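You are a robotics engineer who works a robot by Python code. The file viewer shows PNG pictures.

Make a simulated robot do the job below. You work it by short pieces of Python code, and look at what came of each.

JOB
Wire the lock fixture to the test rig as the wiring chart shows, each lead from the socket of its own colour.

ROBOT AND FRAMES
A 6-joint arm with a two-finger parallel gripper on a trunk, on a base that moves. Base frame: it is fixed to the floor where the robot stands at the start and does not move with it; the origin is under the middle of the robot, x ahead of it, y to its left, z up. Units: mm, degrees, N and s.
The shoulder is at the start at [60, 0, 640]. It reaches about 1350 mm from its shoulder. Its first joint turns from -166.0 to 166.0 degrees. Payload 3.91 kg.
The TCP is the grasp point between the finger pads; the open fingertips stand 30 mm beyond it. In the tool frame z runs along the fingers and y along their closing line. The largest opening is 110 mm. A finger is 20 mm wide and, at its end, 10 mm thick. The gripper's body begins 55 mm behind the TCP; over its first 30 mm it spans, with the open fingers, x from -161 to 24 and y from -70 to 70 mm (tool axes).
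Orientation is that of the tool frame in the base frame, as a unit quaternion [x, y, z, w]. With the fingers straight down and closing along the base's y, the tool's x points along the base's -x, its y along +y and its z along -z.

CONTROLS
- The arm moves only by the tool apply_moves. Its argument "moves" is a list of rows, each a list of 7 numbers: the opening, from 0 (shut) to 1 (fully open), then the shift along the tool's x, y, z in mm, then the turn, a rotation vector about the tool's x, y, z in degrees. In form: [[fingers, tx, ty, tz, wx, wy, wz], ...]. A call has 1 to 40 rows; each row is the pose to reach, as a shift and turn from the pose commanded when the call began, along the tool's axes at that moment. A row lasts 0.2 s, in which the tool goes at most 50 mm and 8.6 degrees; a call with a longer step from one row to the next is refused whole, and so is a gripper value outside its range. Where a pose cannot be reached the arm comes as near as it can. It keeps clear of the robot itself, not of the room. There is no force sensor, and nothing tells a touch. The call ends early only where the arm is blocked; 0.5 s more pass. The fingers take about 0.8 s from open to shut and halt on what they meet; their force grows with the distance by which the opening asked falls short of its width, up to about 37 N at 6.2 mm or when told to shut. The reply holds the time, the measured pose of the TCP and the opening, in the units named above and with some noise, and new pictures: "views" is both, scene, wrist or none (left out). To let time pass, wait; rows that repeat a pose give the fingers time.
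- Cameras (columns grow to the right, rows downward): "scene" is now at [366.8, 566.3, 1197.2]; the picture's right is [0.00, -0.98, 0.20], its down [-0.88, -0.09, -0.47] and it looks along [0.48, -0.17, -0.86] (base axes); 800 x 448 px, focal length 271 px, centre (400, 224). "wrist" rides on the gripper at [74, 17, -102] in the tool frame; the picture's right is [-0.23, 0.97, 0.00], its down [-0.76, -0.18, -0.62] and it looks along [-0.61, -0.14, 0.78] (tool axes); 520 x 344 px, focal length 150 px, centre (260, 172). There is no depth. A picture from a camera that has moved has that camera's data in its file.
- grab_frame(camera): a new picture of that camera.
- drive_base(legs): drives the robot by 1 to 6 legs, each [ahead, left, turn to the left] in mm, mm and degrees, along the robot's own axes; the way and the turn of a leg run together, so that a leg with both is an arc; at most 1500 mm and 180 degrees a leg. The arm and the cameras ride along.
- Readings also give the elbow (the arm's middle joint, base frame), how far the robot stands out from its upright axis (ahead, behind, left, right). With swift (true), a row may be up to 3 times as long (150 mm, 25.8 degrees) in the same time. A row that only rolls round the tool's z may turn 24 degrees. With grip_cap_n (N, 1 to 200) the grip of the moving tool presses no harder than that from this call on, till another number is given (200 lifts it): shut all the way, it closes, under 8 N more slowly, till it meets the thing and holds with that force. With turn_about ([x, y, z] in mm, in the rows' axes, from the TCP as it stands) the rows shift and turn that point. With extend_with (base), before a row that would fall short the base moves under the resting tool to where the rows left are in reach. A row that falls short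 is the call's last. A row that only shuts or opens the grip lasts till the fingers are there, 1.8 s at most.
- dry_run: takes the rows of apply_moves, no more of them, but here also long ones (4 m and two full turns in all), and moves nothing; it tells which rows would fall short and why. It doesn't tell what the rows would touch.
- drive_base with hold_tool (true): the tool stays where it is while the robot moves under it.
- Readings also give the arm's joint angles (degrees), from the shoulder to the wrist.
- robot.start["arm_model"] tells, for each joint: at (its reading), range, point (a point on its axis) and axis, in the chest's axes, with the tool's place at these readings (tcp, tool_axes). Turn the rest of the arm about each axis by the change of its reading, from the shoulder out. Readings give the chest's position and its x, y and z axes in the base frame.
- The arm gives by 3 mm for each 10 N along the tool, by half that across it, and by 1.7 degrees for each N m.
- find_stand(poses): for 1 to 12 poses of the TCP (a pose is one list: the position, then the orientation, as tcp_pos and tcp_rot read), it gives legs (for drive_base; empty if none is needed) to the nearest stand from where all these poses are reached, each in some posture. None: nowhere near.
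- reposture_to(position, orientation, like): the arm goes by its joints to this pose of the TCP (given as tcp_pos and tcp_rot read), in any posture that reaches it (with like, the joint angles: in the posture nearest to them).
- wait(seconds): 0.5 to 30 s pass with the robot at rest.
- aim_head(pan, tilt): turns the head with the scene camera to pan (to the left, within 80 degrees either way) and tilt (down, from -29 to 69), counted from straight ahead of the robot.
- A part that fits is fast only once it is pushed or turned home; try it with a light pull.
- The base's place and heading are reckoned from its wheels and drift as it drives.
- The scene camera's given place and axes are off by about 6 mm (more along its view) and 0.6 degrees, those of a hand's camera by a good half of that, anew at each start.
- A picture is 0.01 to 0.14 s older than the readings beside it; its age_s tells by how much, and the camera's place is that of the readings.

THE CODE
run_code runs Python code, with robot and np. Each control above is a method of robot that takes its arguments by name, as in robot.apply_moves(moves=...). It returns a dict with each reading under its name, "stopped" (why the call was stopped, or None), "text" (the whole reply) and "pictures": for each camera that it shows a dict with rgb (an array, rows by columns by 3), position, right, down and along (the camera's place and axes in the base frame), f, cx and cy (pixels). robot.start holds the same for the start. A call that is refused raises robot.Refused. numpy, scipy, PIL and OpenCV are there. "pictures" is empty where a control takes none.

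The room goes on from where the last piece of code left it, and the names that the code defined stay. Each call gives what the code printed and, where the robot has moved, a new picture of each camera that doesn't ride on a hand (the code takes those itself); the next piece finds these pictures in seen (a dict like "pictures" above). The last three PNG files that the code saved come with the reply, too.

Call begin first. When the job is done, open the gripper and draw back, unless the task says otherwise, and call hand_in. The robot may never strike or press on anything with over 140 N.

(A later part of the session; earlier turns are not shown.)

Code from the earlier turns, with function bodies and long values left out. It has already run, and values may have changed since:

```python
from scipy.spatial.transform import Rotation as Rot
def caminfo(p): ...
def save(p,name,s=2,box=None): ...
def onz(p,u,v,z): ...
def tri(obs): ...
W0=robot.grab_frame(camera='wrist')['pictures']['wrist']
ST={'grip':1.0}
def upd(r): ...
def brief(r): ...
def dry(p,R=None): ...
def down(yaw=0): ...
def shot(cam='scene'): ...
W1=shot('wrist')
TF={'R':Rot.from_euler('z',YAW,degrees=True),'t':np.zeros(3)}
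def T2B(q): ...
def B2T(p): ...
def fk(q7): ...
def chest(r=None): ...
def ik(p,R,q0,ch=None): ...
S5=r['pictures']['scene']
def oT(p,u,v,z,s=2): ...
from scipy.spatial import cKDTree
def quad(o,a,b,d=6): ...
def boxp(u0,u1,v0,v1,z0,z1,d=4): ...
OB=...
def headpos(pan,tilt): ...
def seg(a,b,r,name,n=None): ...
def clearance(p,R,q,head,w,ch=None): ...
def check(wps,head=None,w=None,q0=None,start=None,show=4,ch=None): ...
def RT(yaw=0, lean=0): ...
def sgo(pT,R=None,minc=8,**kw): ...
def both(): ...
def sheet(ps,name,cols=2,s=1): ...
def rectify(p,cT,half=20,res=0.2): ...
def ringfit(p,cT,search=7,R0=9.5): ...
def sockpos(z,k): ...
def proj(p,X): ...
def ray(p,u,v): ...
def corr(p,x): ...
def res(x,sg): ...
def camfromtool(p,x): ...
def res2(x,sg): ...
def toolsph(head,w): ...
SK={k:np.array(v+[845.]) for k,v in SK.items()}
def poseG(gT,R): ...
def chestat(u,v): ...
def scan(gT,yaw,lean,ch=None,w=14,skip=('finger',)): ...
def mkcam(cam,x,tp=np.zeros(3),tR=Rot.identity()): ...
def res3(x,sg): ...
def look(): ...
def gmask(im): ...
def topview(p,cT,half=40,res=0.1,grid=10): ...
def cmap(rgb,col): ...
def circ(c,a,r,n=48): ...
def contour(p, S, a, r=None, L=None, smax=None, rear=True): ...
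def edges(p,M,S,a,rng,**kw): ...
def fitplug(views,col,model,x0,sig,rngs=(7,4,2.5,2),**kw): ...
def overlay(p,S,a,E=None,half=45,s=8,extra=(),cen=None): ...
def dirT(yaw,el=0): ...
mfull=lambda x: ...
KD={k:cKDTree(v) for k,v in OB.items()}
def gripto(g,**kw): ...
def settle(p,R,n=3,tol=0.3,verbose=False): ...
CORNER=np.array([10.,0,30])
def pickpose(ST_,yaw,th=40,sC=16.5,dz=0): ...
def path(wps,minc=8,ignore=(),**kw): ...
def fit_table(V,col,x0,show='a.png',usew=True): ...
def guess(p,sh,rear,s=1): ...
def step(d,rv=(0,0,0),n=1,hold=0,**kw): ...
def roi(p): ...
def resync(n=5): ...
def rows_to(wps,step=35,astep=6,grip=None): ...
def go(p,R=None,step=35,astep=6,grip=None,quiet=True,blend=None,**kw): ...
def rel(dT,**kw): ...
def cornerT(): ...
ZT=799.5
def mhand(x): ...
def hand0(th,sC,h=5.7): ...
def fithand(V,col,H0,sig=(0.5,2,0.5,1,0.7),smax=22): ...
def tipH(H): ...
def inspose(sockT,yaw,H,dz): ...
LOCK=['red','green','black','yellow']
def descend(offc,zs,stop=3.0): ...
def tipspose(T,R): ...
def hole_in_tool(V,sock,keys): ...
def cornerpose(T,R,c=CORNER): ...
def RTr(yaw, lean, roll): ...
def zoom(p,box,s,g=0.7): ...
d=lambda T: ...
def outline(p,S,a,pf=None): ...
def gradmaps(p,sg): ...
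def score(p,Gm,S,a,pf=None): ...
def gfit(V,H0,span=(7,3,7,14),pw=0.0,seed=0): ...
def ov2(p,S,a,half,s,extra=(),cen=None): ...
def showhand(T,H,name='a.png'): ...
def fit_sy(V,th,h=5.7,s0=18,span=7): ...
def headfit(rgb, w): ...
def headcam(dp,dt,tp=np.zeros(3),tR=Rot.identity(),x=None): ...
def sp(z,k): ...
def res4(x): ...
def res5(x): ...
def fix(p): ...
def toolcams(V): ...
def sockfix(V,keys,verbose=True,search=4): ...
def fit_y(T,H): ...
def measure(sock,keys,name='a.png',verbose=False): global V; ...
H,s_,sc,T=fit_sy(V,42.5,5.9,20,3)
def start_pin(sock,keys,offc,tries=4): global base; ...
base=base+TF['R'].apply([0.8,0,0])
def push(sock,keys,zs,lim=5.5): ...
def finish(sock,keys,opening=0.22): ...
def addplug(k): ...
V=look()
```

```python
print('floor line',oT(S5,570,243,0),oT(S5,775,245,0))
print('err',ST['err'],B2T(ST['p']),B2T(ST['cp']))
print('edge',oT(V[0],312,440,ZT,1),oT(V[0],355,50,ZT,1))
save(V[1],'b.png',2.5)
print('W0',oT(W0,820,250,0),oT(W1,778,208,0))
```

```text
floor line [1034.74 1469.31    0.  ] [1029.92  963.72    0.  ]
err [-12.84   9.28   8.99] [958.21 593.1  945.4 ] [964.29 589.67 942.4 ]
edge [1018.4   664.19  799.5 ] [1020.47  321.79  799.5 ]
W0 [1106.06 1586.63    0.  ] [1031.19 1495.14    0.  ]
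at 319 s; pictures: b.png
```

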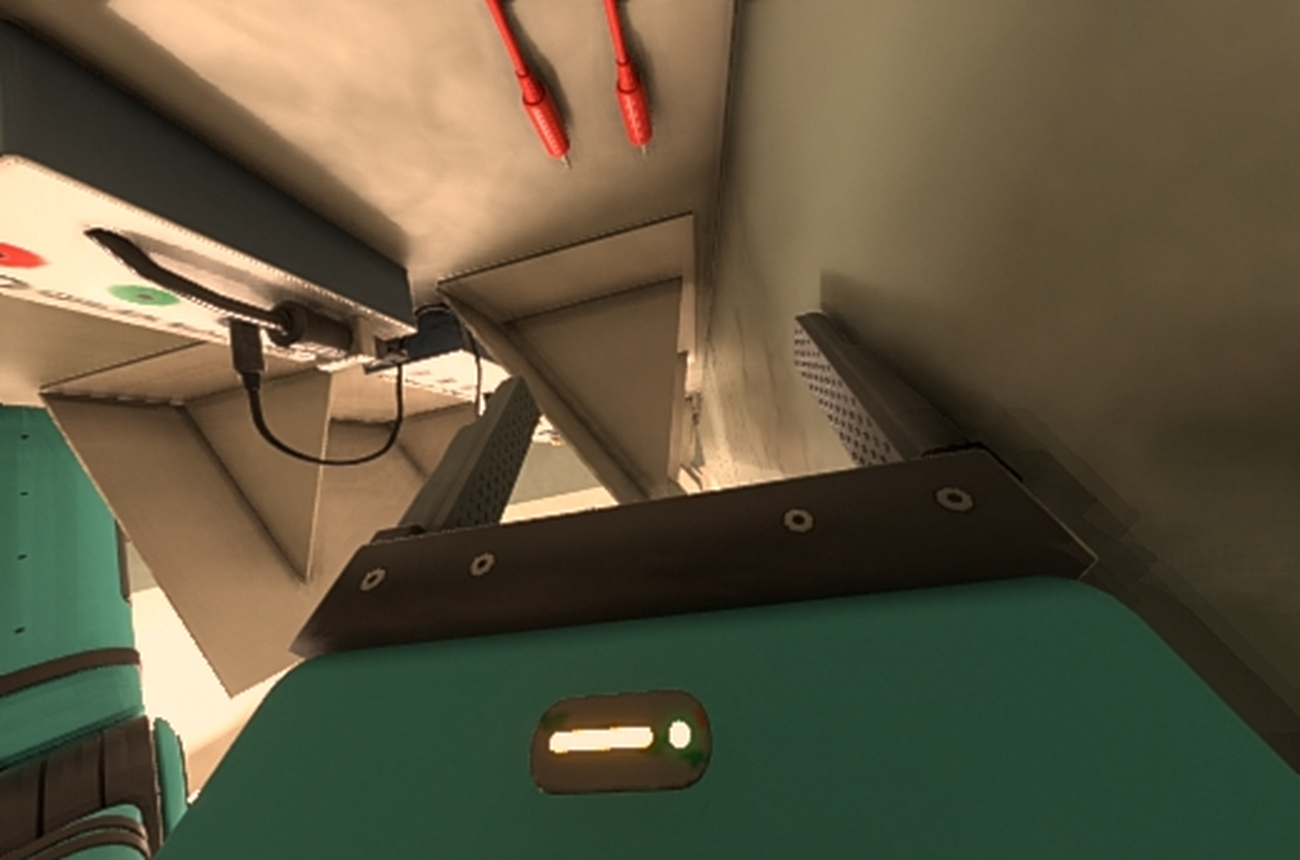

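```python
print(ST['R'].as_quat(),np.degrees((ST['cR'].inv()*ST['R']).as_rotvec()))
print('wall at',[B2T(ST['p']+ST['R'].apply(x))[0] for x in ([0,70,-55],[0,70,-85],[0,65,30],[0,70,0])])
rel([-25,0,0],step=12,blend=0); rel([-25,0,0],step=20,blend=0); print(ST['err'])
print(resync())
OB['wall']=quad([1027,-500,790],[0,1500,0],[0,0,600],8); KD['wall']=cKDTree(OB['wall'])
_cl=clearance
def clearance(p,R,q,head,w,ch=None):
    out=_cl(p,R,q,head,w,ch)
    for a,r,n in toolsph(head,w)+[(np.array([0,0,-205.]),52,'wrist')]:
        out[(n,'wall')]=min(out[(n,'wall')],1027-B2T(p+R.apply(a))[0]-r)
    return out
_go=go
def go(p,R=None,**kw):
    r=_go(p,R,**kw)
    if np.linalg.norm(ST['err'])>9.5: print('LARGE LAG',ST['err'])
    return r
gripto(0.24)
V=look()
```

```text
[ 0.6   0.69 -0.25  0.32] [-2.49  0.21  0.01]
wall at [np.float64(1025.3092967338955), np.float64(1023.7754570118517), np.float64(1024.6617243379667), np.float64(1028.1213362243088)]
[ 7.35 -4.66 -5.5 ]
[0.6  0.4  0.72]
at 329 s; pictures: scene
```

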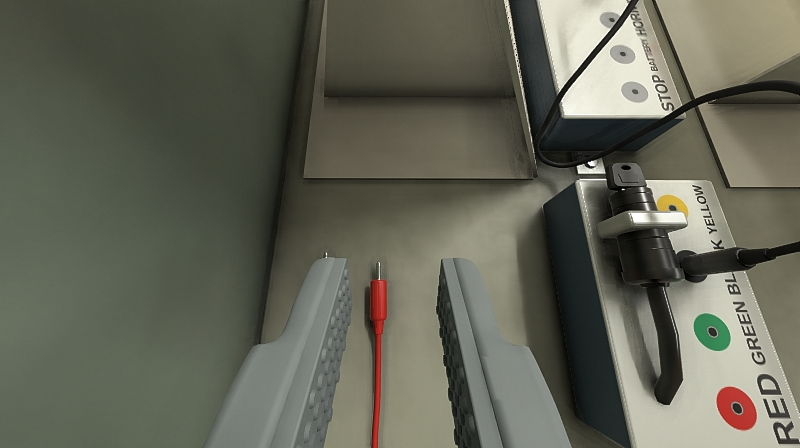

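```python
def do_pick(x,col,th=42,sC=18,yaw=None,minc=8):
    global V,H
    y=x[2] if yaw is None else yaw
    def pose(x,dz):
        R=RT(x[2] if yaw is None else yaw,90-th); c=T2B([x[0],x[1],ZT+dz])-dirT(x[2])*sC
        return c-R.apply(CORNER),R
    path([pose(x,16)],ignore=(('finger','table'),),minc=minc,step=20)
    V=look(); x=fit_table(V,col,x,'b.png')
    path([pose(x,3)],ignore=(('finger','table'),),minc=minc,step=5)
    go(*pose(x,0.6),blend=0); go(*pose(x,-0.6),blend=0); print('corner',cornerT(),ST['err'])
    gripto(0.0); print('w',ST['w'])
    rel([0,0,14],step=5)
    V=look(); H,s_,sc,T=fit_sy(V,th,6.5,sC,5); print(H,s_,sc); showhand(T,H)
r1=fit_table(V,'red',[935.7,550,-89],'b.png')
check([pickpose(r1,r1[2],42,18)],show=7)
do_pick(r1,'red')
```

```text
plug [936.11 548.99 -89.23 804.24] 68 66 0.19
qend [-28.  29.   0.  84. -41.  93. 125.] jointmargin 16 idx 5 jump 2 [('finger/table', 2), ('body/wall', 22), ('wcam/table', 22), ('wcam/wall', 37), ('fore0/chart', 37), ('upper/table', 38), ('wrist/wall', 41)]
qend [-28.  28.  83. -41.  94. 124.] margin 15 [('body/wall', 22), ('wcam/wall', 37), ('wcam/table', 38), ('upper/table', 40)]
plug [936.69 550.56 -88.98 806.72] 68 67 0.13
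qend [-29.  29.  84. -41.  94. 125.] margin 21 [('body/wall', 22), ('wcam/table', 25), ('wcam/wall', 37), ('upper/table', 38)]
corner [937.14 568.94 799.65] [0.63 0.48 0.69]
w 10.5
[-7.79  0.26 40.05 42.    0.  ] 19.37057345062493 29.511419291155963
at 335 s; pictures: scene, b.png, a.png
```

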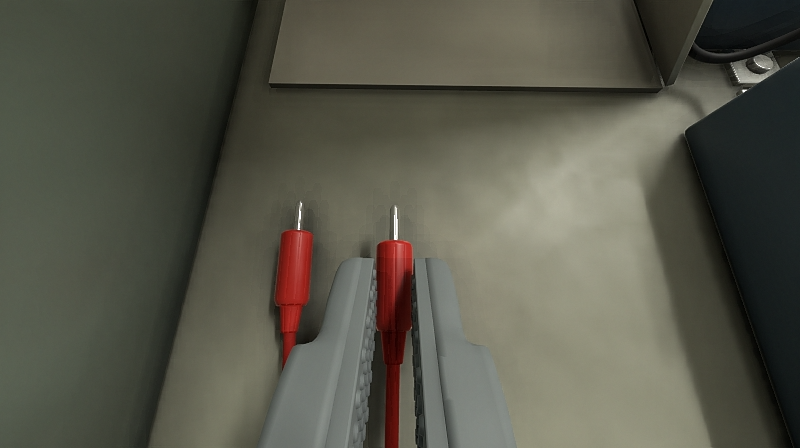

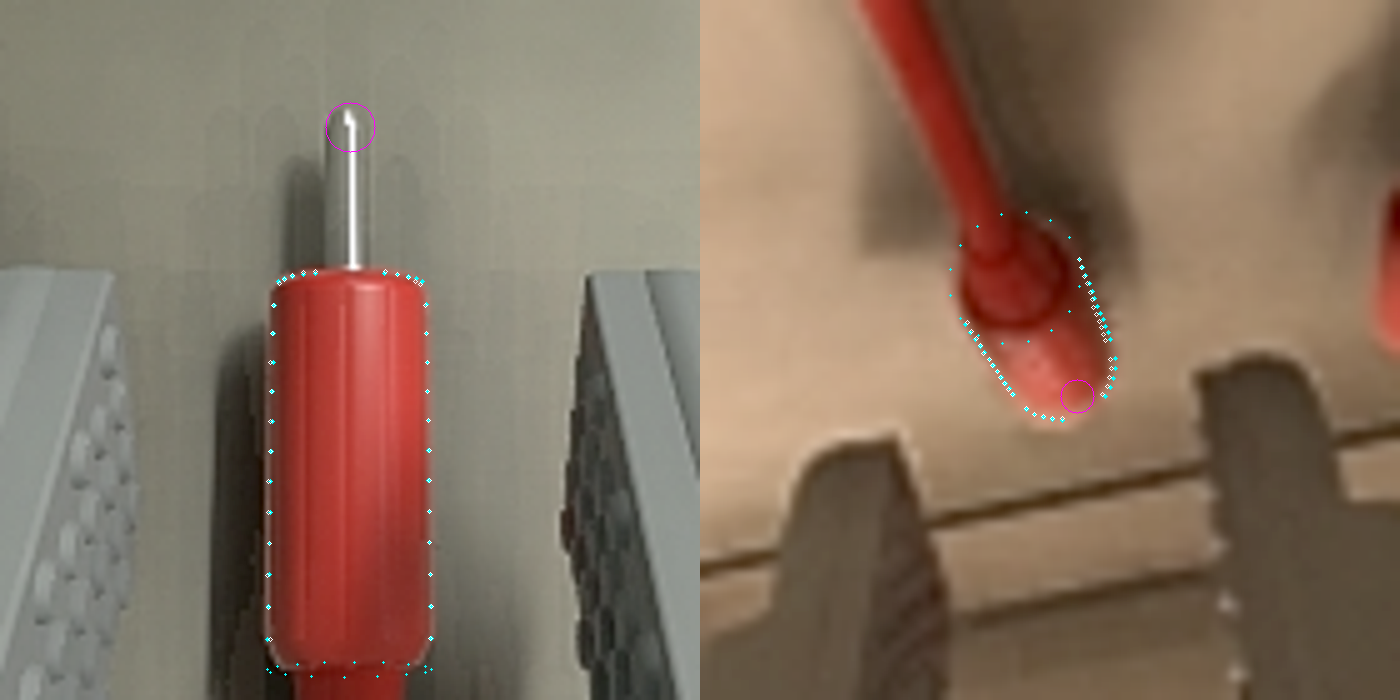

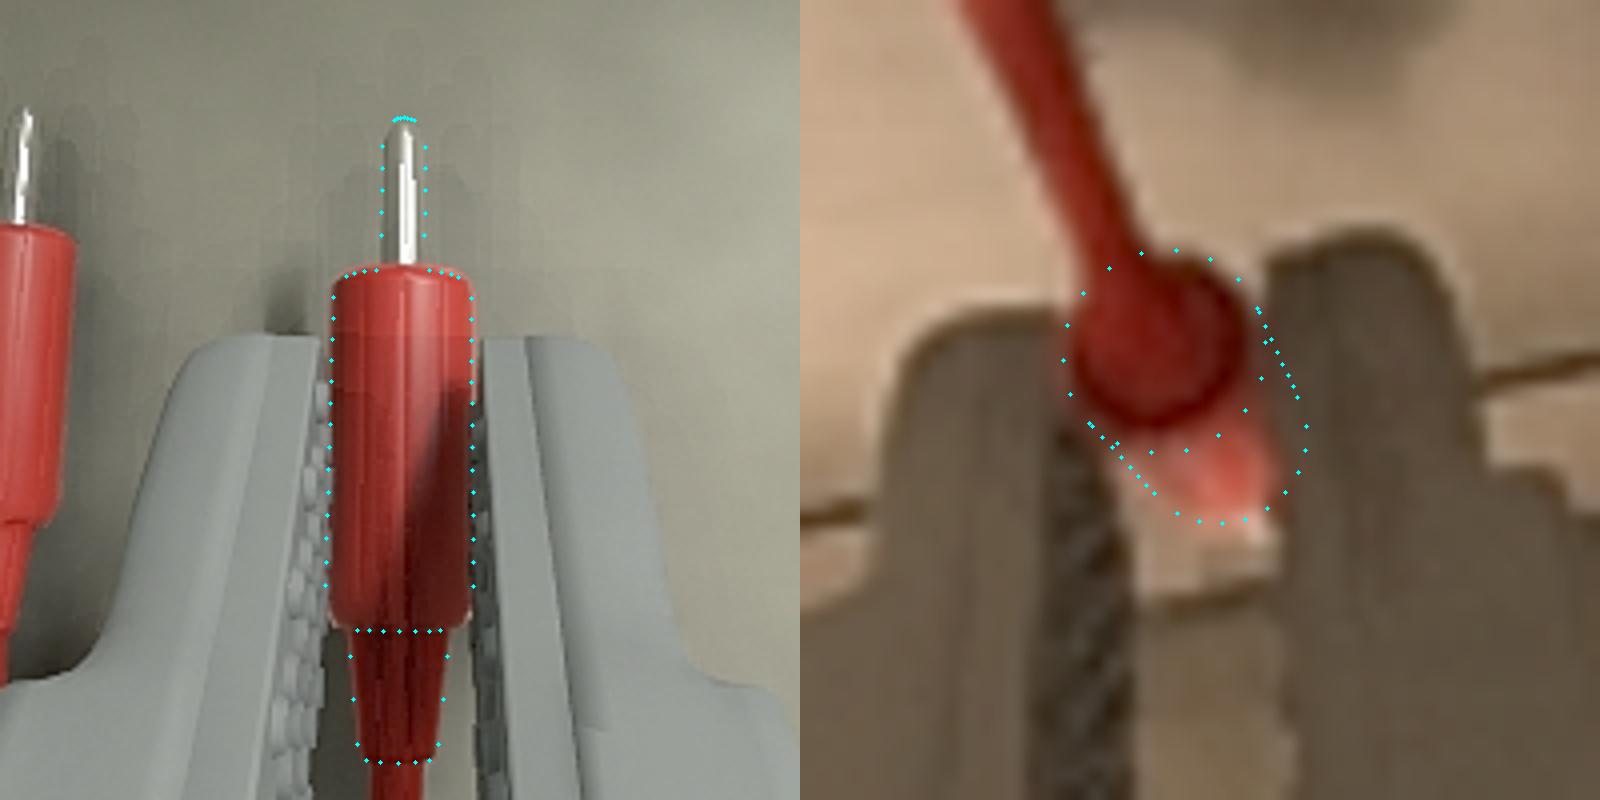

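```python
path([(T2B([915,600,950]),RT(-80,48)),(T2B([890,650,1150]),RT(-45,52)),(T2B([890,670,1300]),RT(-10,55)),(T2B([870,680,1430]),RT(0,55))],step=20,astep=4)
robot.wait(seconds=2); V=look(); save(V[1],'b.png',2); print(ST['w'])
```

```text
qend [-34.  15.  41. -29.  77.  29.] margin 19 [('body/wall', 29), ('finger/table', 43), ('upper/table', 46), ('wcam/wall', 48)]
10.2
at 350 s; pictures: scene, b.png
```

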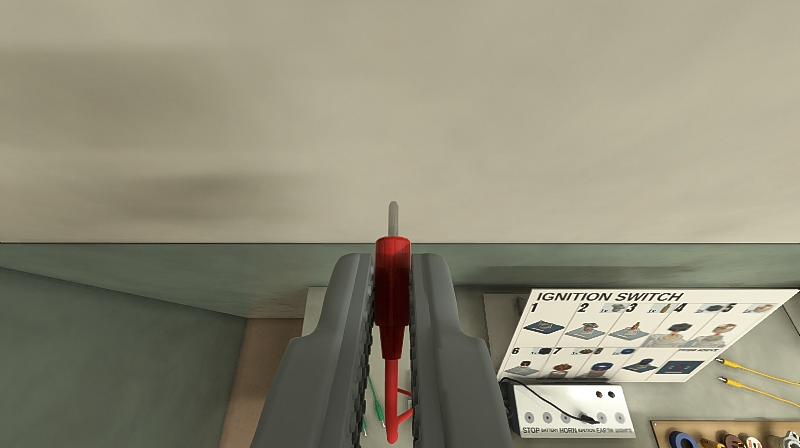

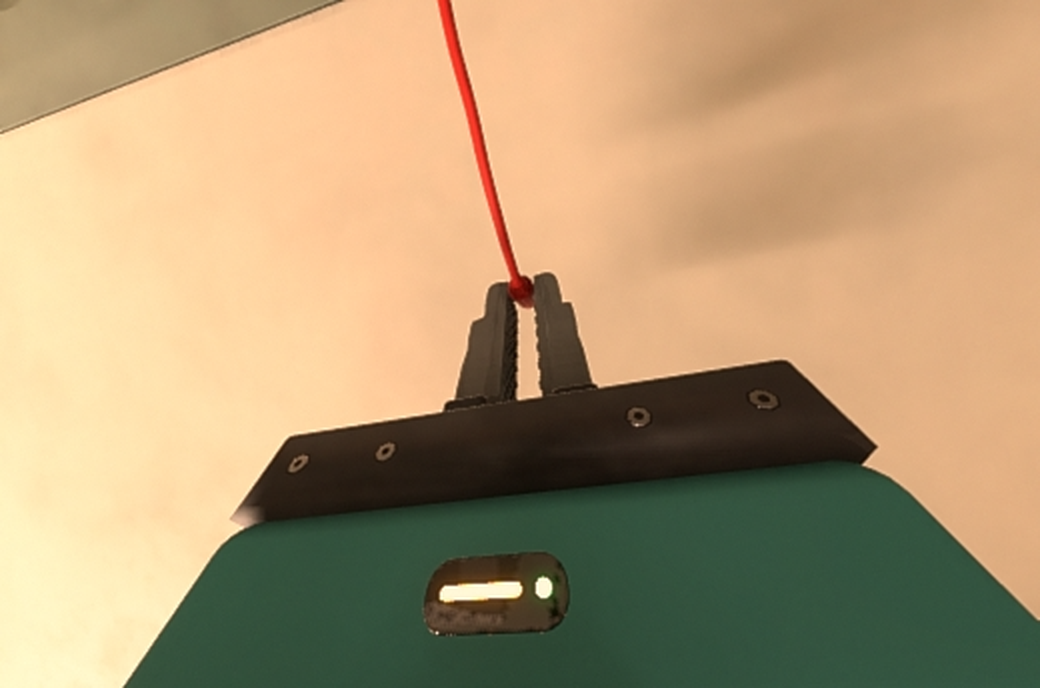

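```python
path([(T2B([700,640,1440]),RT(0,52)),(T2B([560,610,1420]),RTr(0,48,25))],step=14,astep=3)
robot.wait(seconds=3); V1=look(); save(V1[0],'a.png',2); print(ST['w'])
path([(T2B([560,610,1420]),RTr(0,48,-25))],step=14,astep=4)
robot.wait(seconds=3); V=look(); save(V[0],'b.png',2); print(ST['w'])
```

```text
qend [-57.  -9.  69. -52.  99.  27.] margin 16 [('upper/table', 105), ('upper/chart', 152), ('finger/wall', 157), ('head/wall', 170)]
10.2
qend [-45. -17.  76. -20.  72.  54.] margin 19 [('upper/table', 156), ('upper/chart', 213), ('finger/chart', 353), ('body/chart', 370)]
10.2
at 371 s; pictures: scene, a.png, b.png
```

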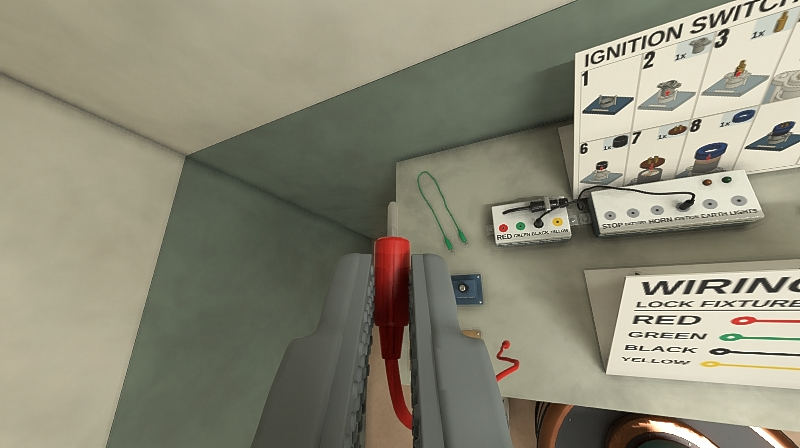

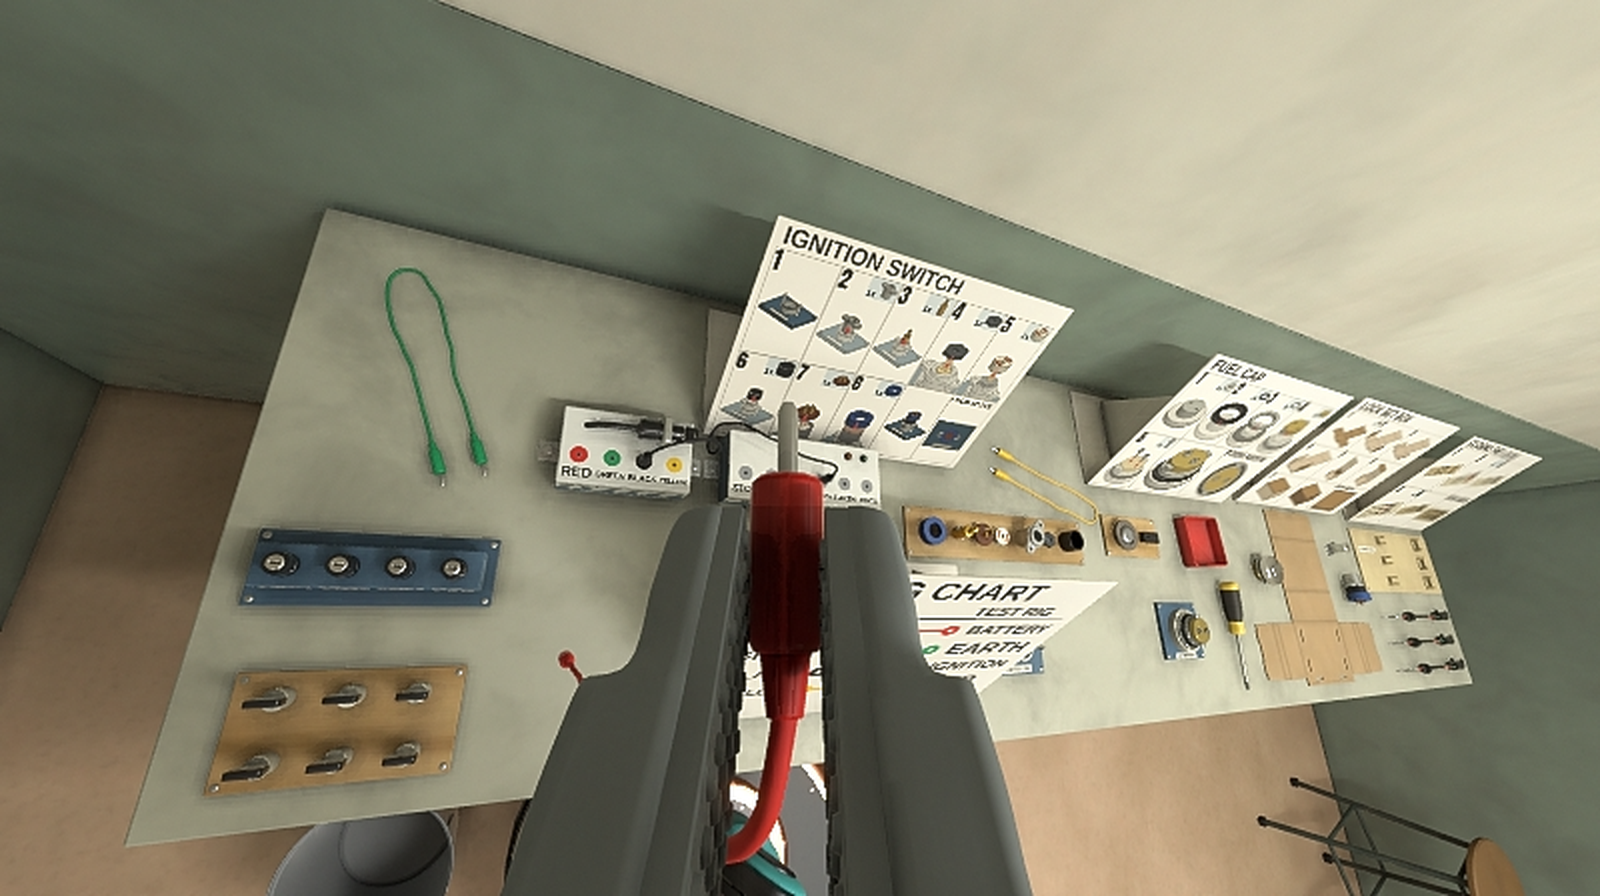

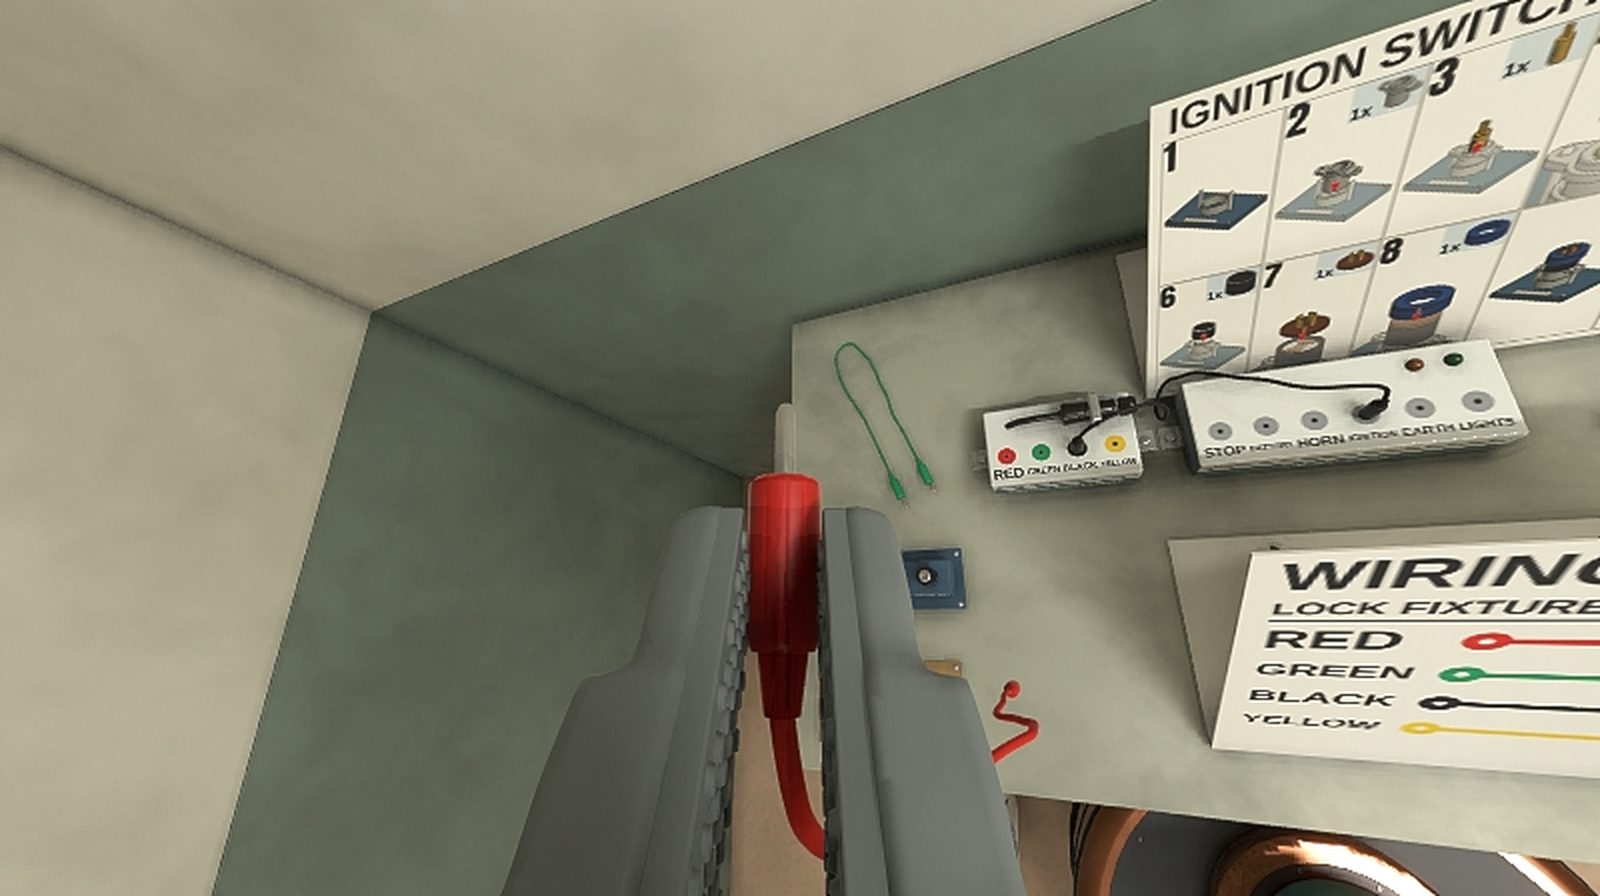

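```python
print(oT(V[0],506,344,950,1),oT(V1[0],283,330,950,1))
R=RTr(0,48,-28)
path([(T2B([515,600,1320]),R)],step=8,astep=3)
robot.wait(seconds=2); ims=[]
for u,z in ((515,1320),(525,1290),(545,1265),(570,1240)):
    path([(T2B([u,600,z]),R)],step=8); V=look(); ims.append(zoom(V[0],(420,200,680,448),3,1))
sheet(ims,'a.png',2)
```

```text
[516.83 629.83 950.  ] [537.15 610.51 950.  ]
qend [-50. -26.  94. -24.  63.  64.] margin 45 [('upper/table', 169), ('upper/chart', 229), ('finger/chart', 271), ('body/chart', 293)]
qend [-50. -26.  94. -24.  63.  64.] margin 52 [('upper/table', 173), ('upper/chart', 236), ('finger/chart', 271), ('body/chart', 293)]
qend [-48. -26.  98. -24.  60.  63.] margin 49 [('upper/table', 174), ('upper/chart', 237), ('finger/chart', 243), ('body/chart', 263)]
qend [-45. -26. 100. -22.  56.  62.] margin 47 [('upper/table', 175), ('finger/chart', 218), ('body/chart', 232), ('upper/chart', 238)]
qend [-42. -25. 103. -20.  52.  60.] margin 44 [('upper/table', 175), ('finger/chart', 194), ('body/chart', 199), ('head/chart', 229)]
at 387 s; pictures: scene, a.png
```

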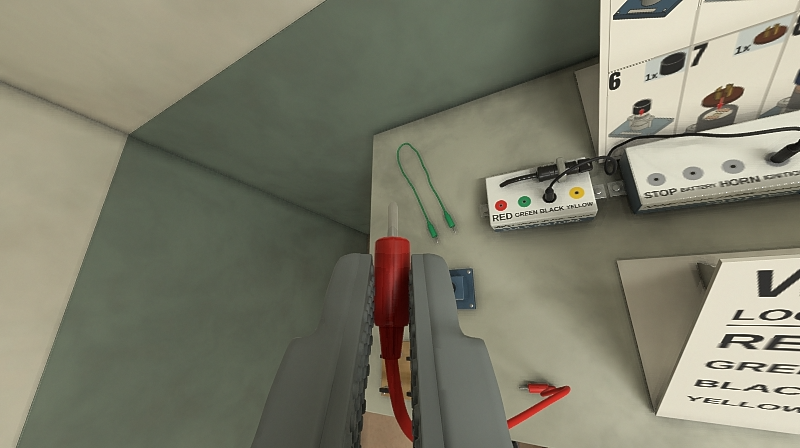

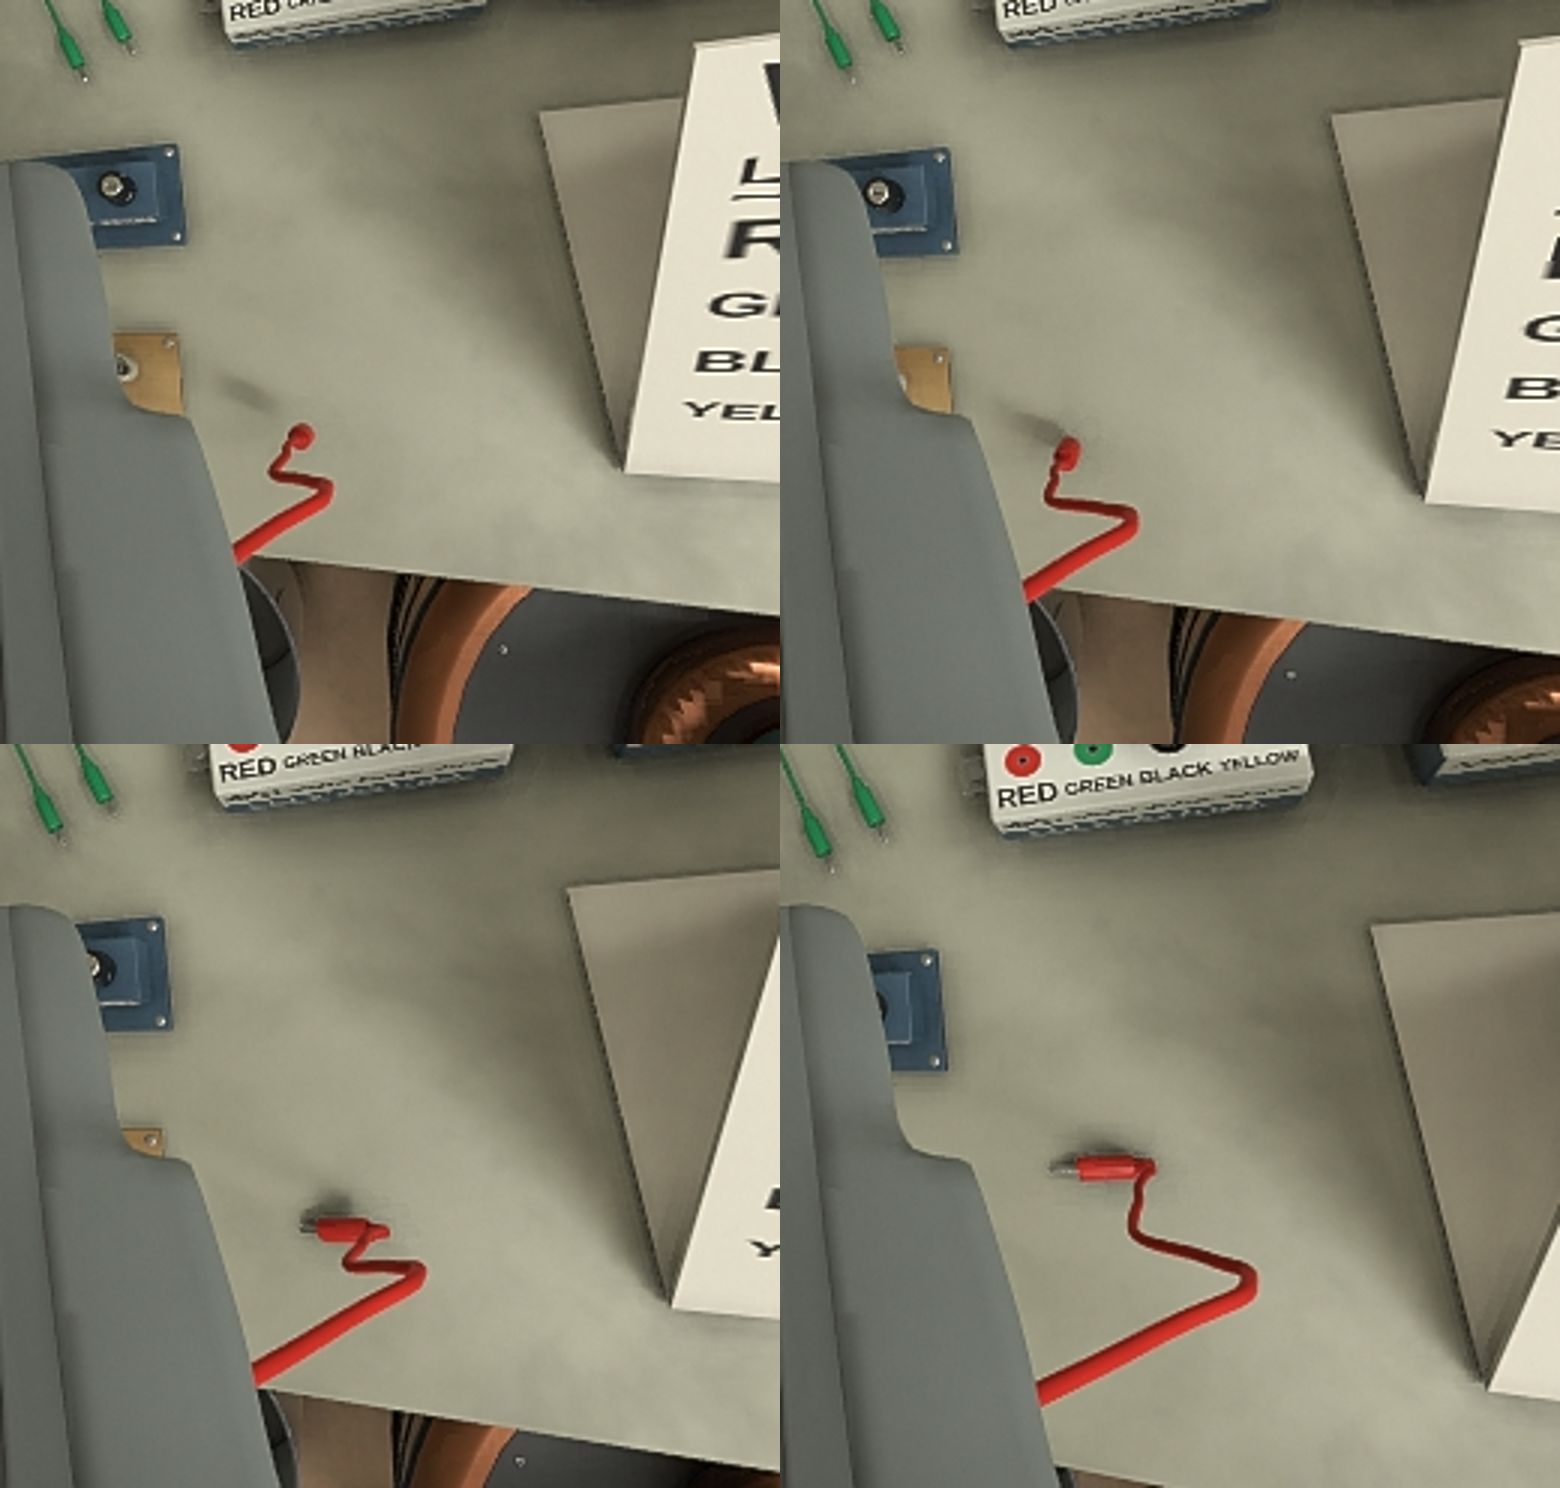

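```python
def RP(yaw,lean,roll): return Rot.from_rotvec(-np.radians(roll)*dirT(yaw))*RT(yaw,lean)
path([(T2B([540,610,1345]),RP(0,48,-28)),(T2B([490,640,1345]),RP(85,48,-28))],step=8,astep=3)
robot.wait(seconds=3); V=look(); print(ST['w'])
```

```text
qend [-24. -15.  84.  54.  98. -34.] margin 17 [('upper/table', 167), ('finger/chart', 217), ('body/chart', 226), ('upper/chart', 228)]
10.2
at 401 s; pictures: scene
```

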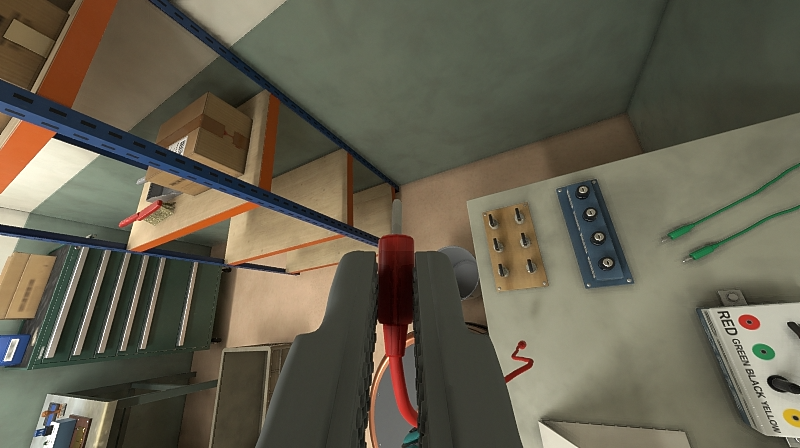

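```python
print(oT(V[0],522,345,870,1))
R=RP(85,48,-28); ims=[]
for u,v,z in ((470,630,1305),(490,630,1270),(515,630,1240),(550,630,1200)):
    path([(T2B([u,v,z]),R)],step=10); V=look(); ims.append(zoom(V[0],(420,200,680,448),3,1))
sheet(ims,'a.png',2)
```

```text
[462.19 598.79 870.  ]
qend [-23. -18.  91.  54.  96. -37.] margin 18 [('upper/table', 169), ('upper/chart', 230), ('body/chart', 259), ('wcam/chart', 272)]
qend [-22. -18.  94.  54.  94. -41.] margin 20 [('upper/table', 171), ('body/chart', 221), ('wcam/chart', 232), ('upper/chart', 233)]
qend [-21. -17.  97.  54.  93. -45.] margin 21 [('upper/table', 170), ('body/chart', 187), ('wcam/chart', 194), ('wrist/chart', 217)]
qend [-19. -14.  99.  54.  92. -49.] margin 23 [('wcam/chart', 143), ('body/chart', 146), ('upper/table', 167), ('wrist/chart', 172)]
at 413 s; pictures: scene, a.png
```

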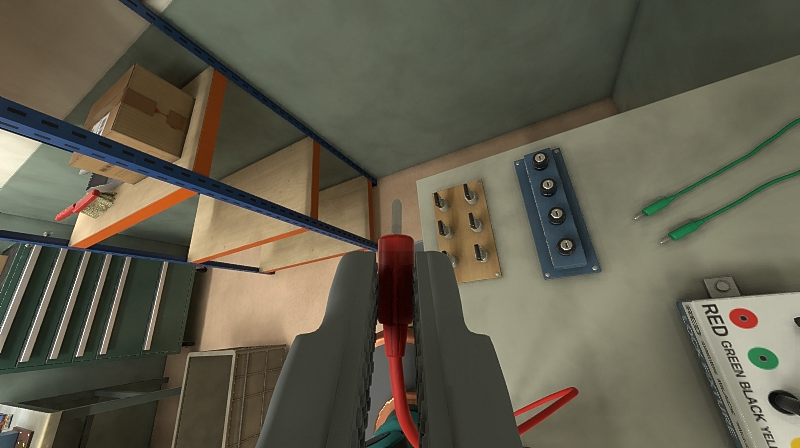

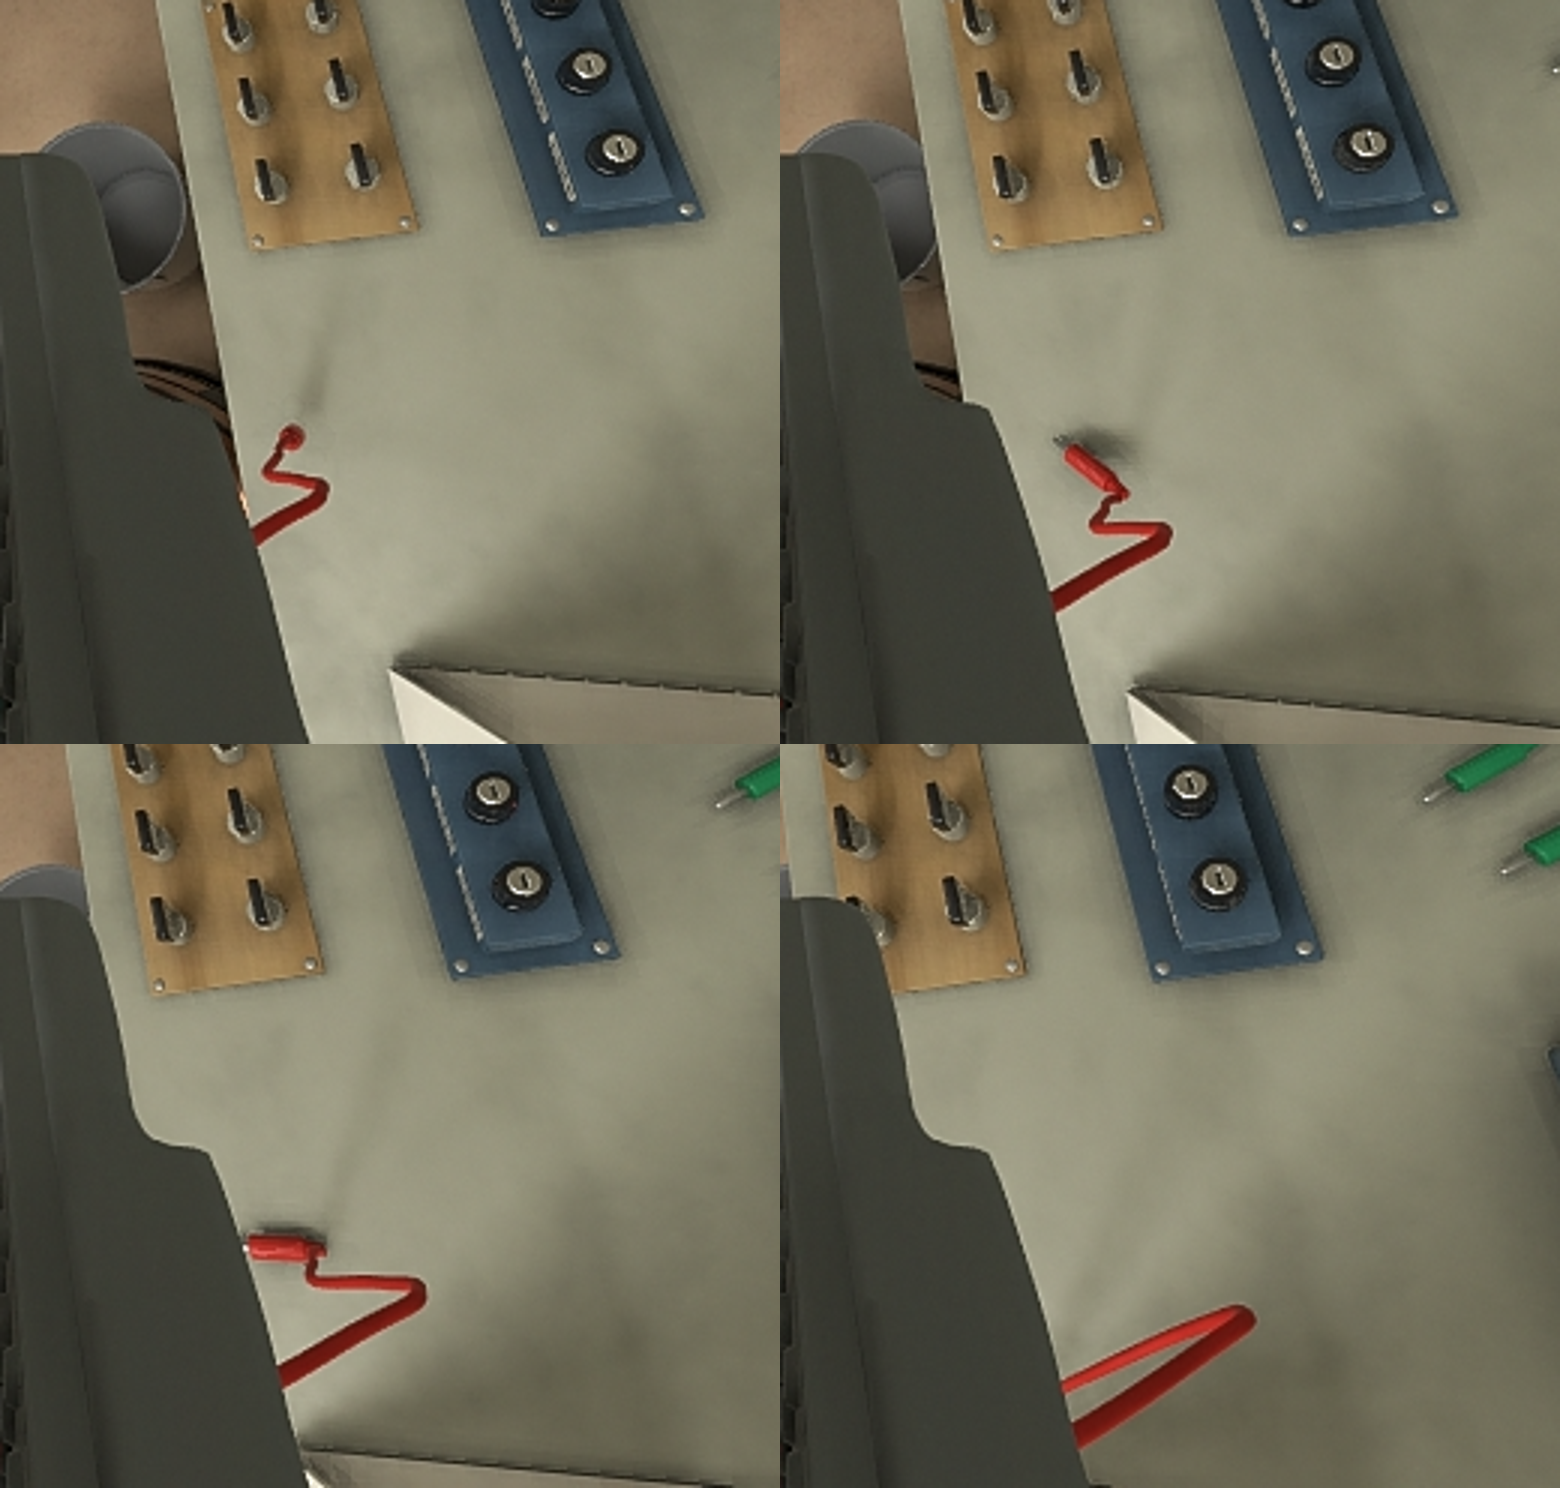

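```python
path([(T2B([640,650,1170]),RP(100,35,15))],step=10,astep=4)
V=look(); save(V[1],'b.png',2); print(ST['w'])
```

```text
qend [-25. -11.  95.  31.  74. -83.] margin 25 [('wcam/chart', 124), ('body/chart', 153), ('upper/table', 160), ('wrist/chart', 174)]
10.2
at 417 s; pictures: scene, b.png
```

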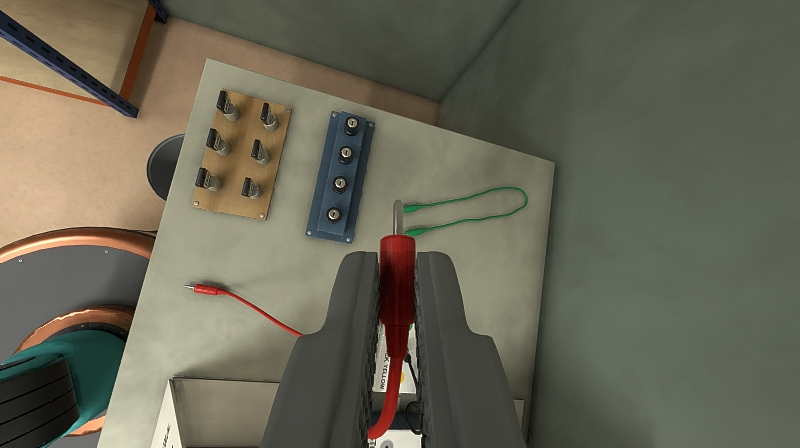

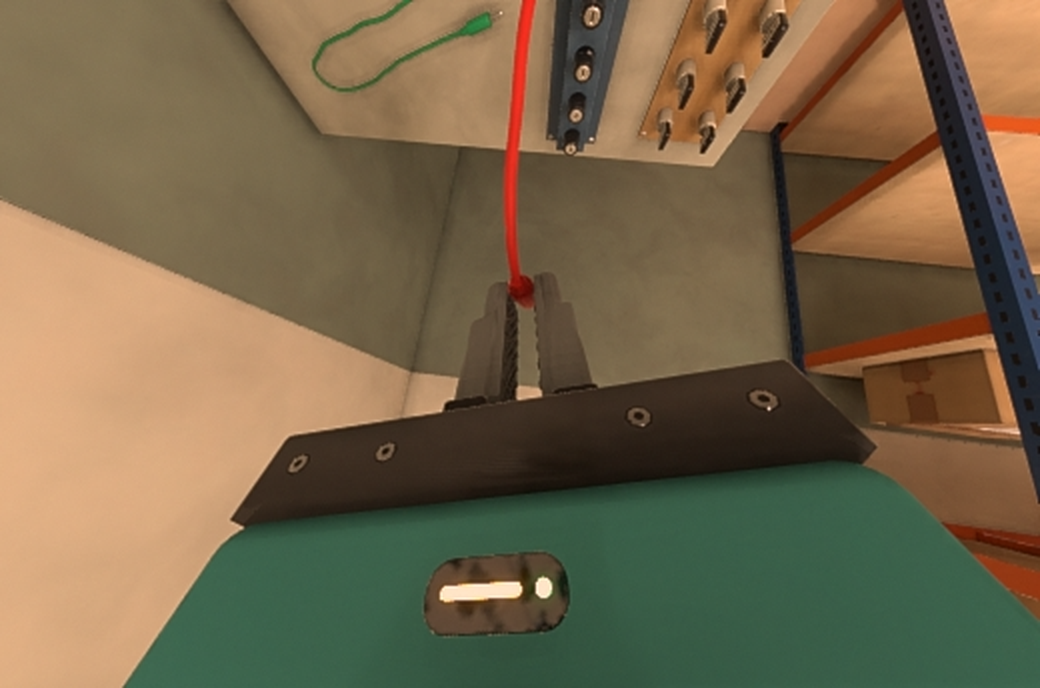

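```python
YI=175
p,R=inspose(SK['red'],YI,H,15)
path([(T2B([700,640,1070]),RP(135,0,0)),(p+[0,0,70],R),(p,R)],step=12,astep=4)
V=look(); H,s_,sc,T=fit_sy(V,42,6.2,19.5,3); print(H,s_,ST['w']); showhand(T,H,'b.png')
off,offc=measure('red',LOCK,verbose=True)
```

```text
qend [ -37.   -6.  119.  -43.   41. -112.] margin 25 [('finger/lockbox', 37), ('head/blue', 38), ('finger/lock', 40), ('finger/plug_black', 53)]
[-7.61 -0.56 40.3  42.    0.  ] 19.436171281305732 10.2
   scene red [1.4  1.52] r 9.68 inl 1.00
   scene green [1.55 0.76] r 9.70 inl 1.00
   scene black [ 1.77 -0.12] r 9.89 inl 0.61
   scene yellow [ 1.83 -1.25] r 9.82 inl 0.98
   wrist green [-0.27  1.19] r 9.44 inl 1.00
   wrist yellow [-0.04  0.91] r 9.44 inl 0.98
  fix [ 0.33 -1.77 -0.99  0.16  0.02  0.05 -0.04  0.01] n 6 rms 0.5591020105705351
tip-hole [-0.68  0.37 12.84] cmd [-0.35  0.1  13.11] axis [-0.  0. -1.] rings (4, 2) y -0.45 hd [-0.34 -0.01]
at 427 s; pictures: scene, b.png, a.png
```

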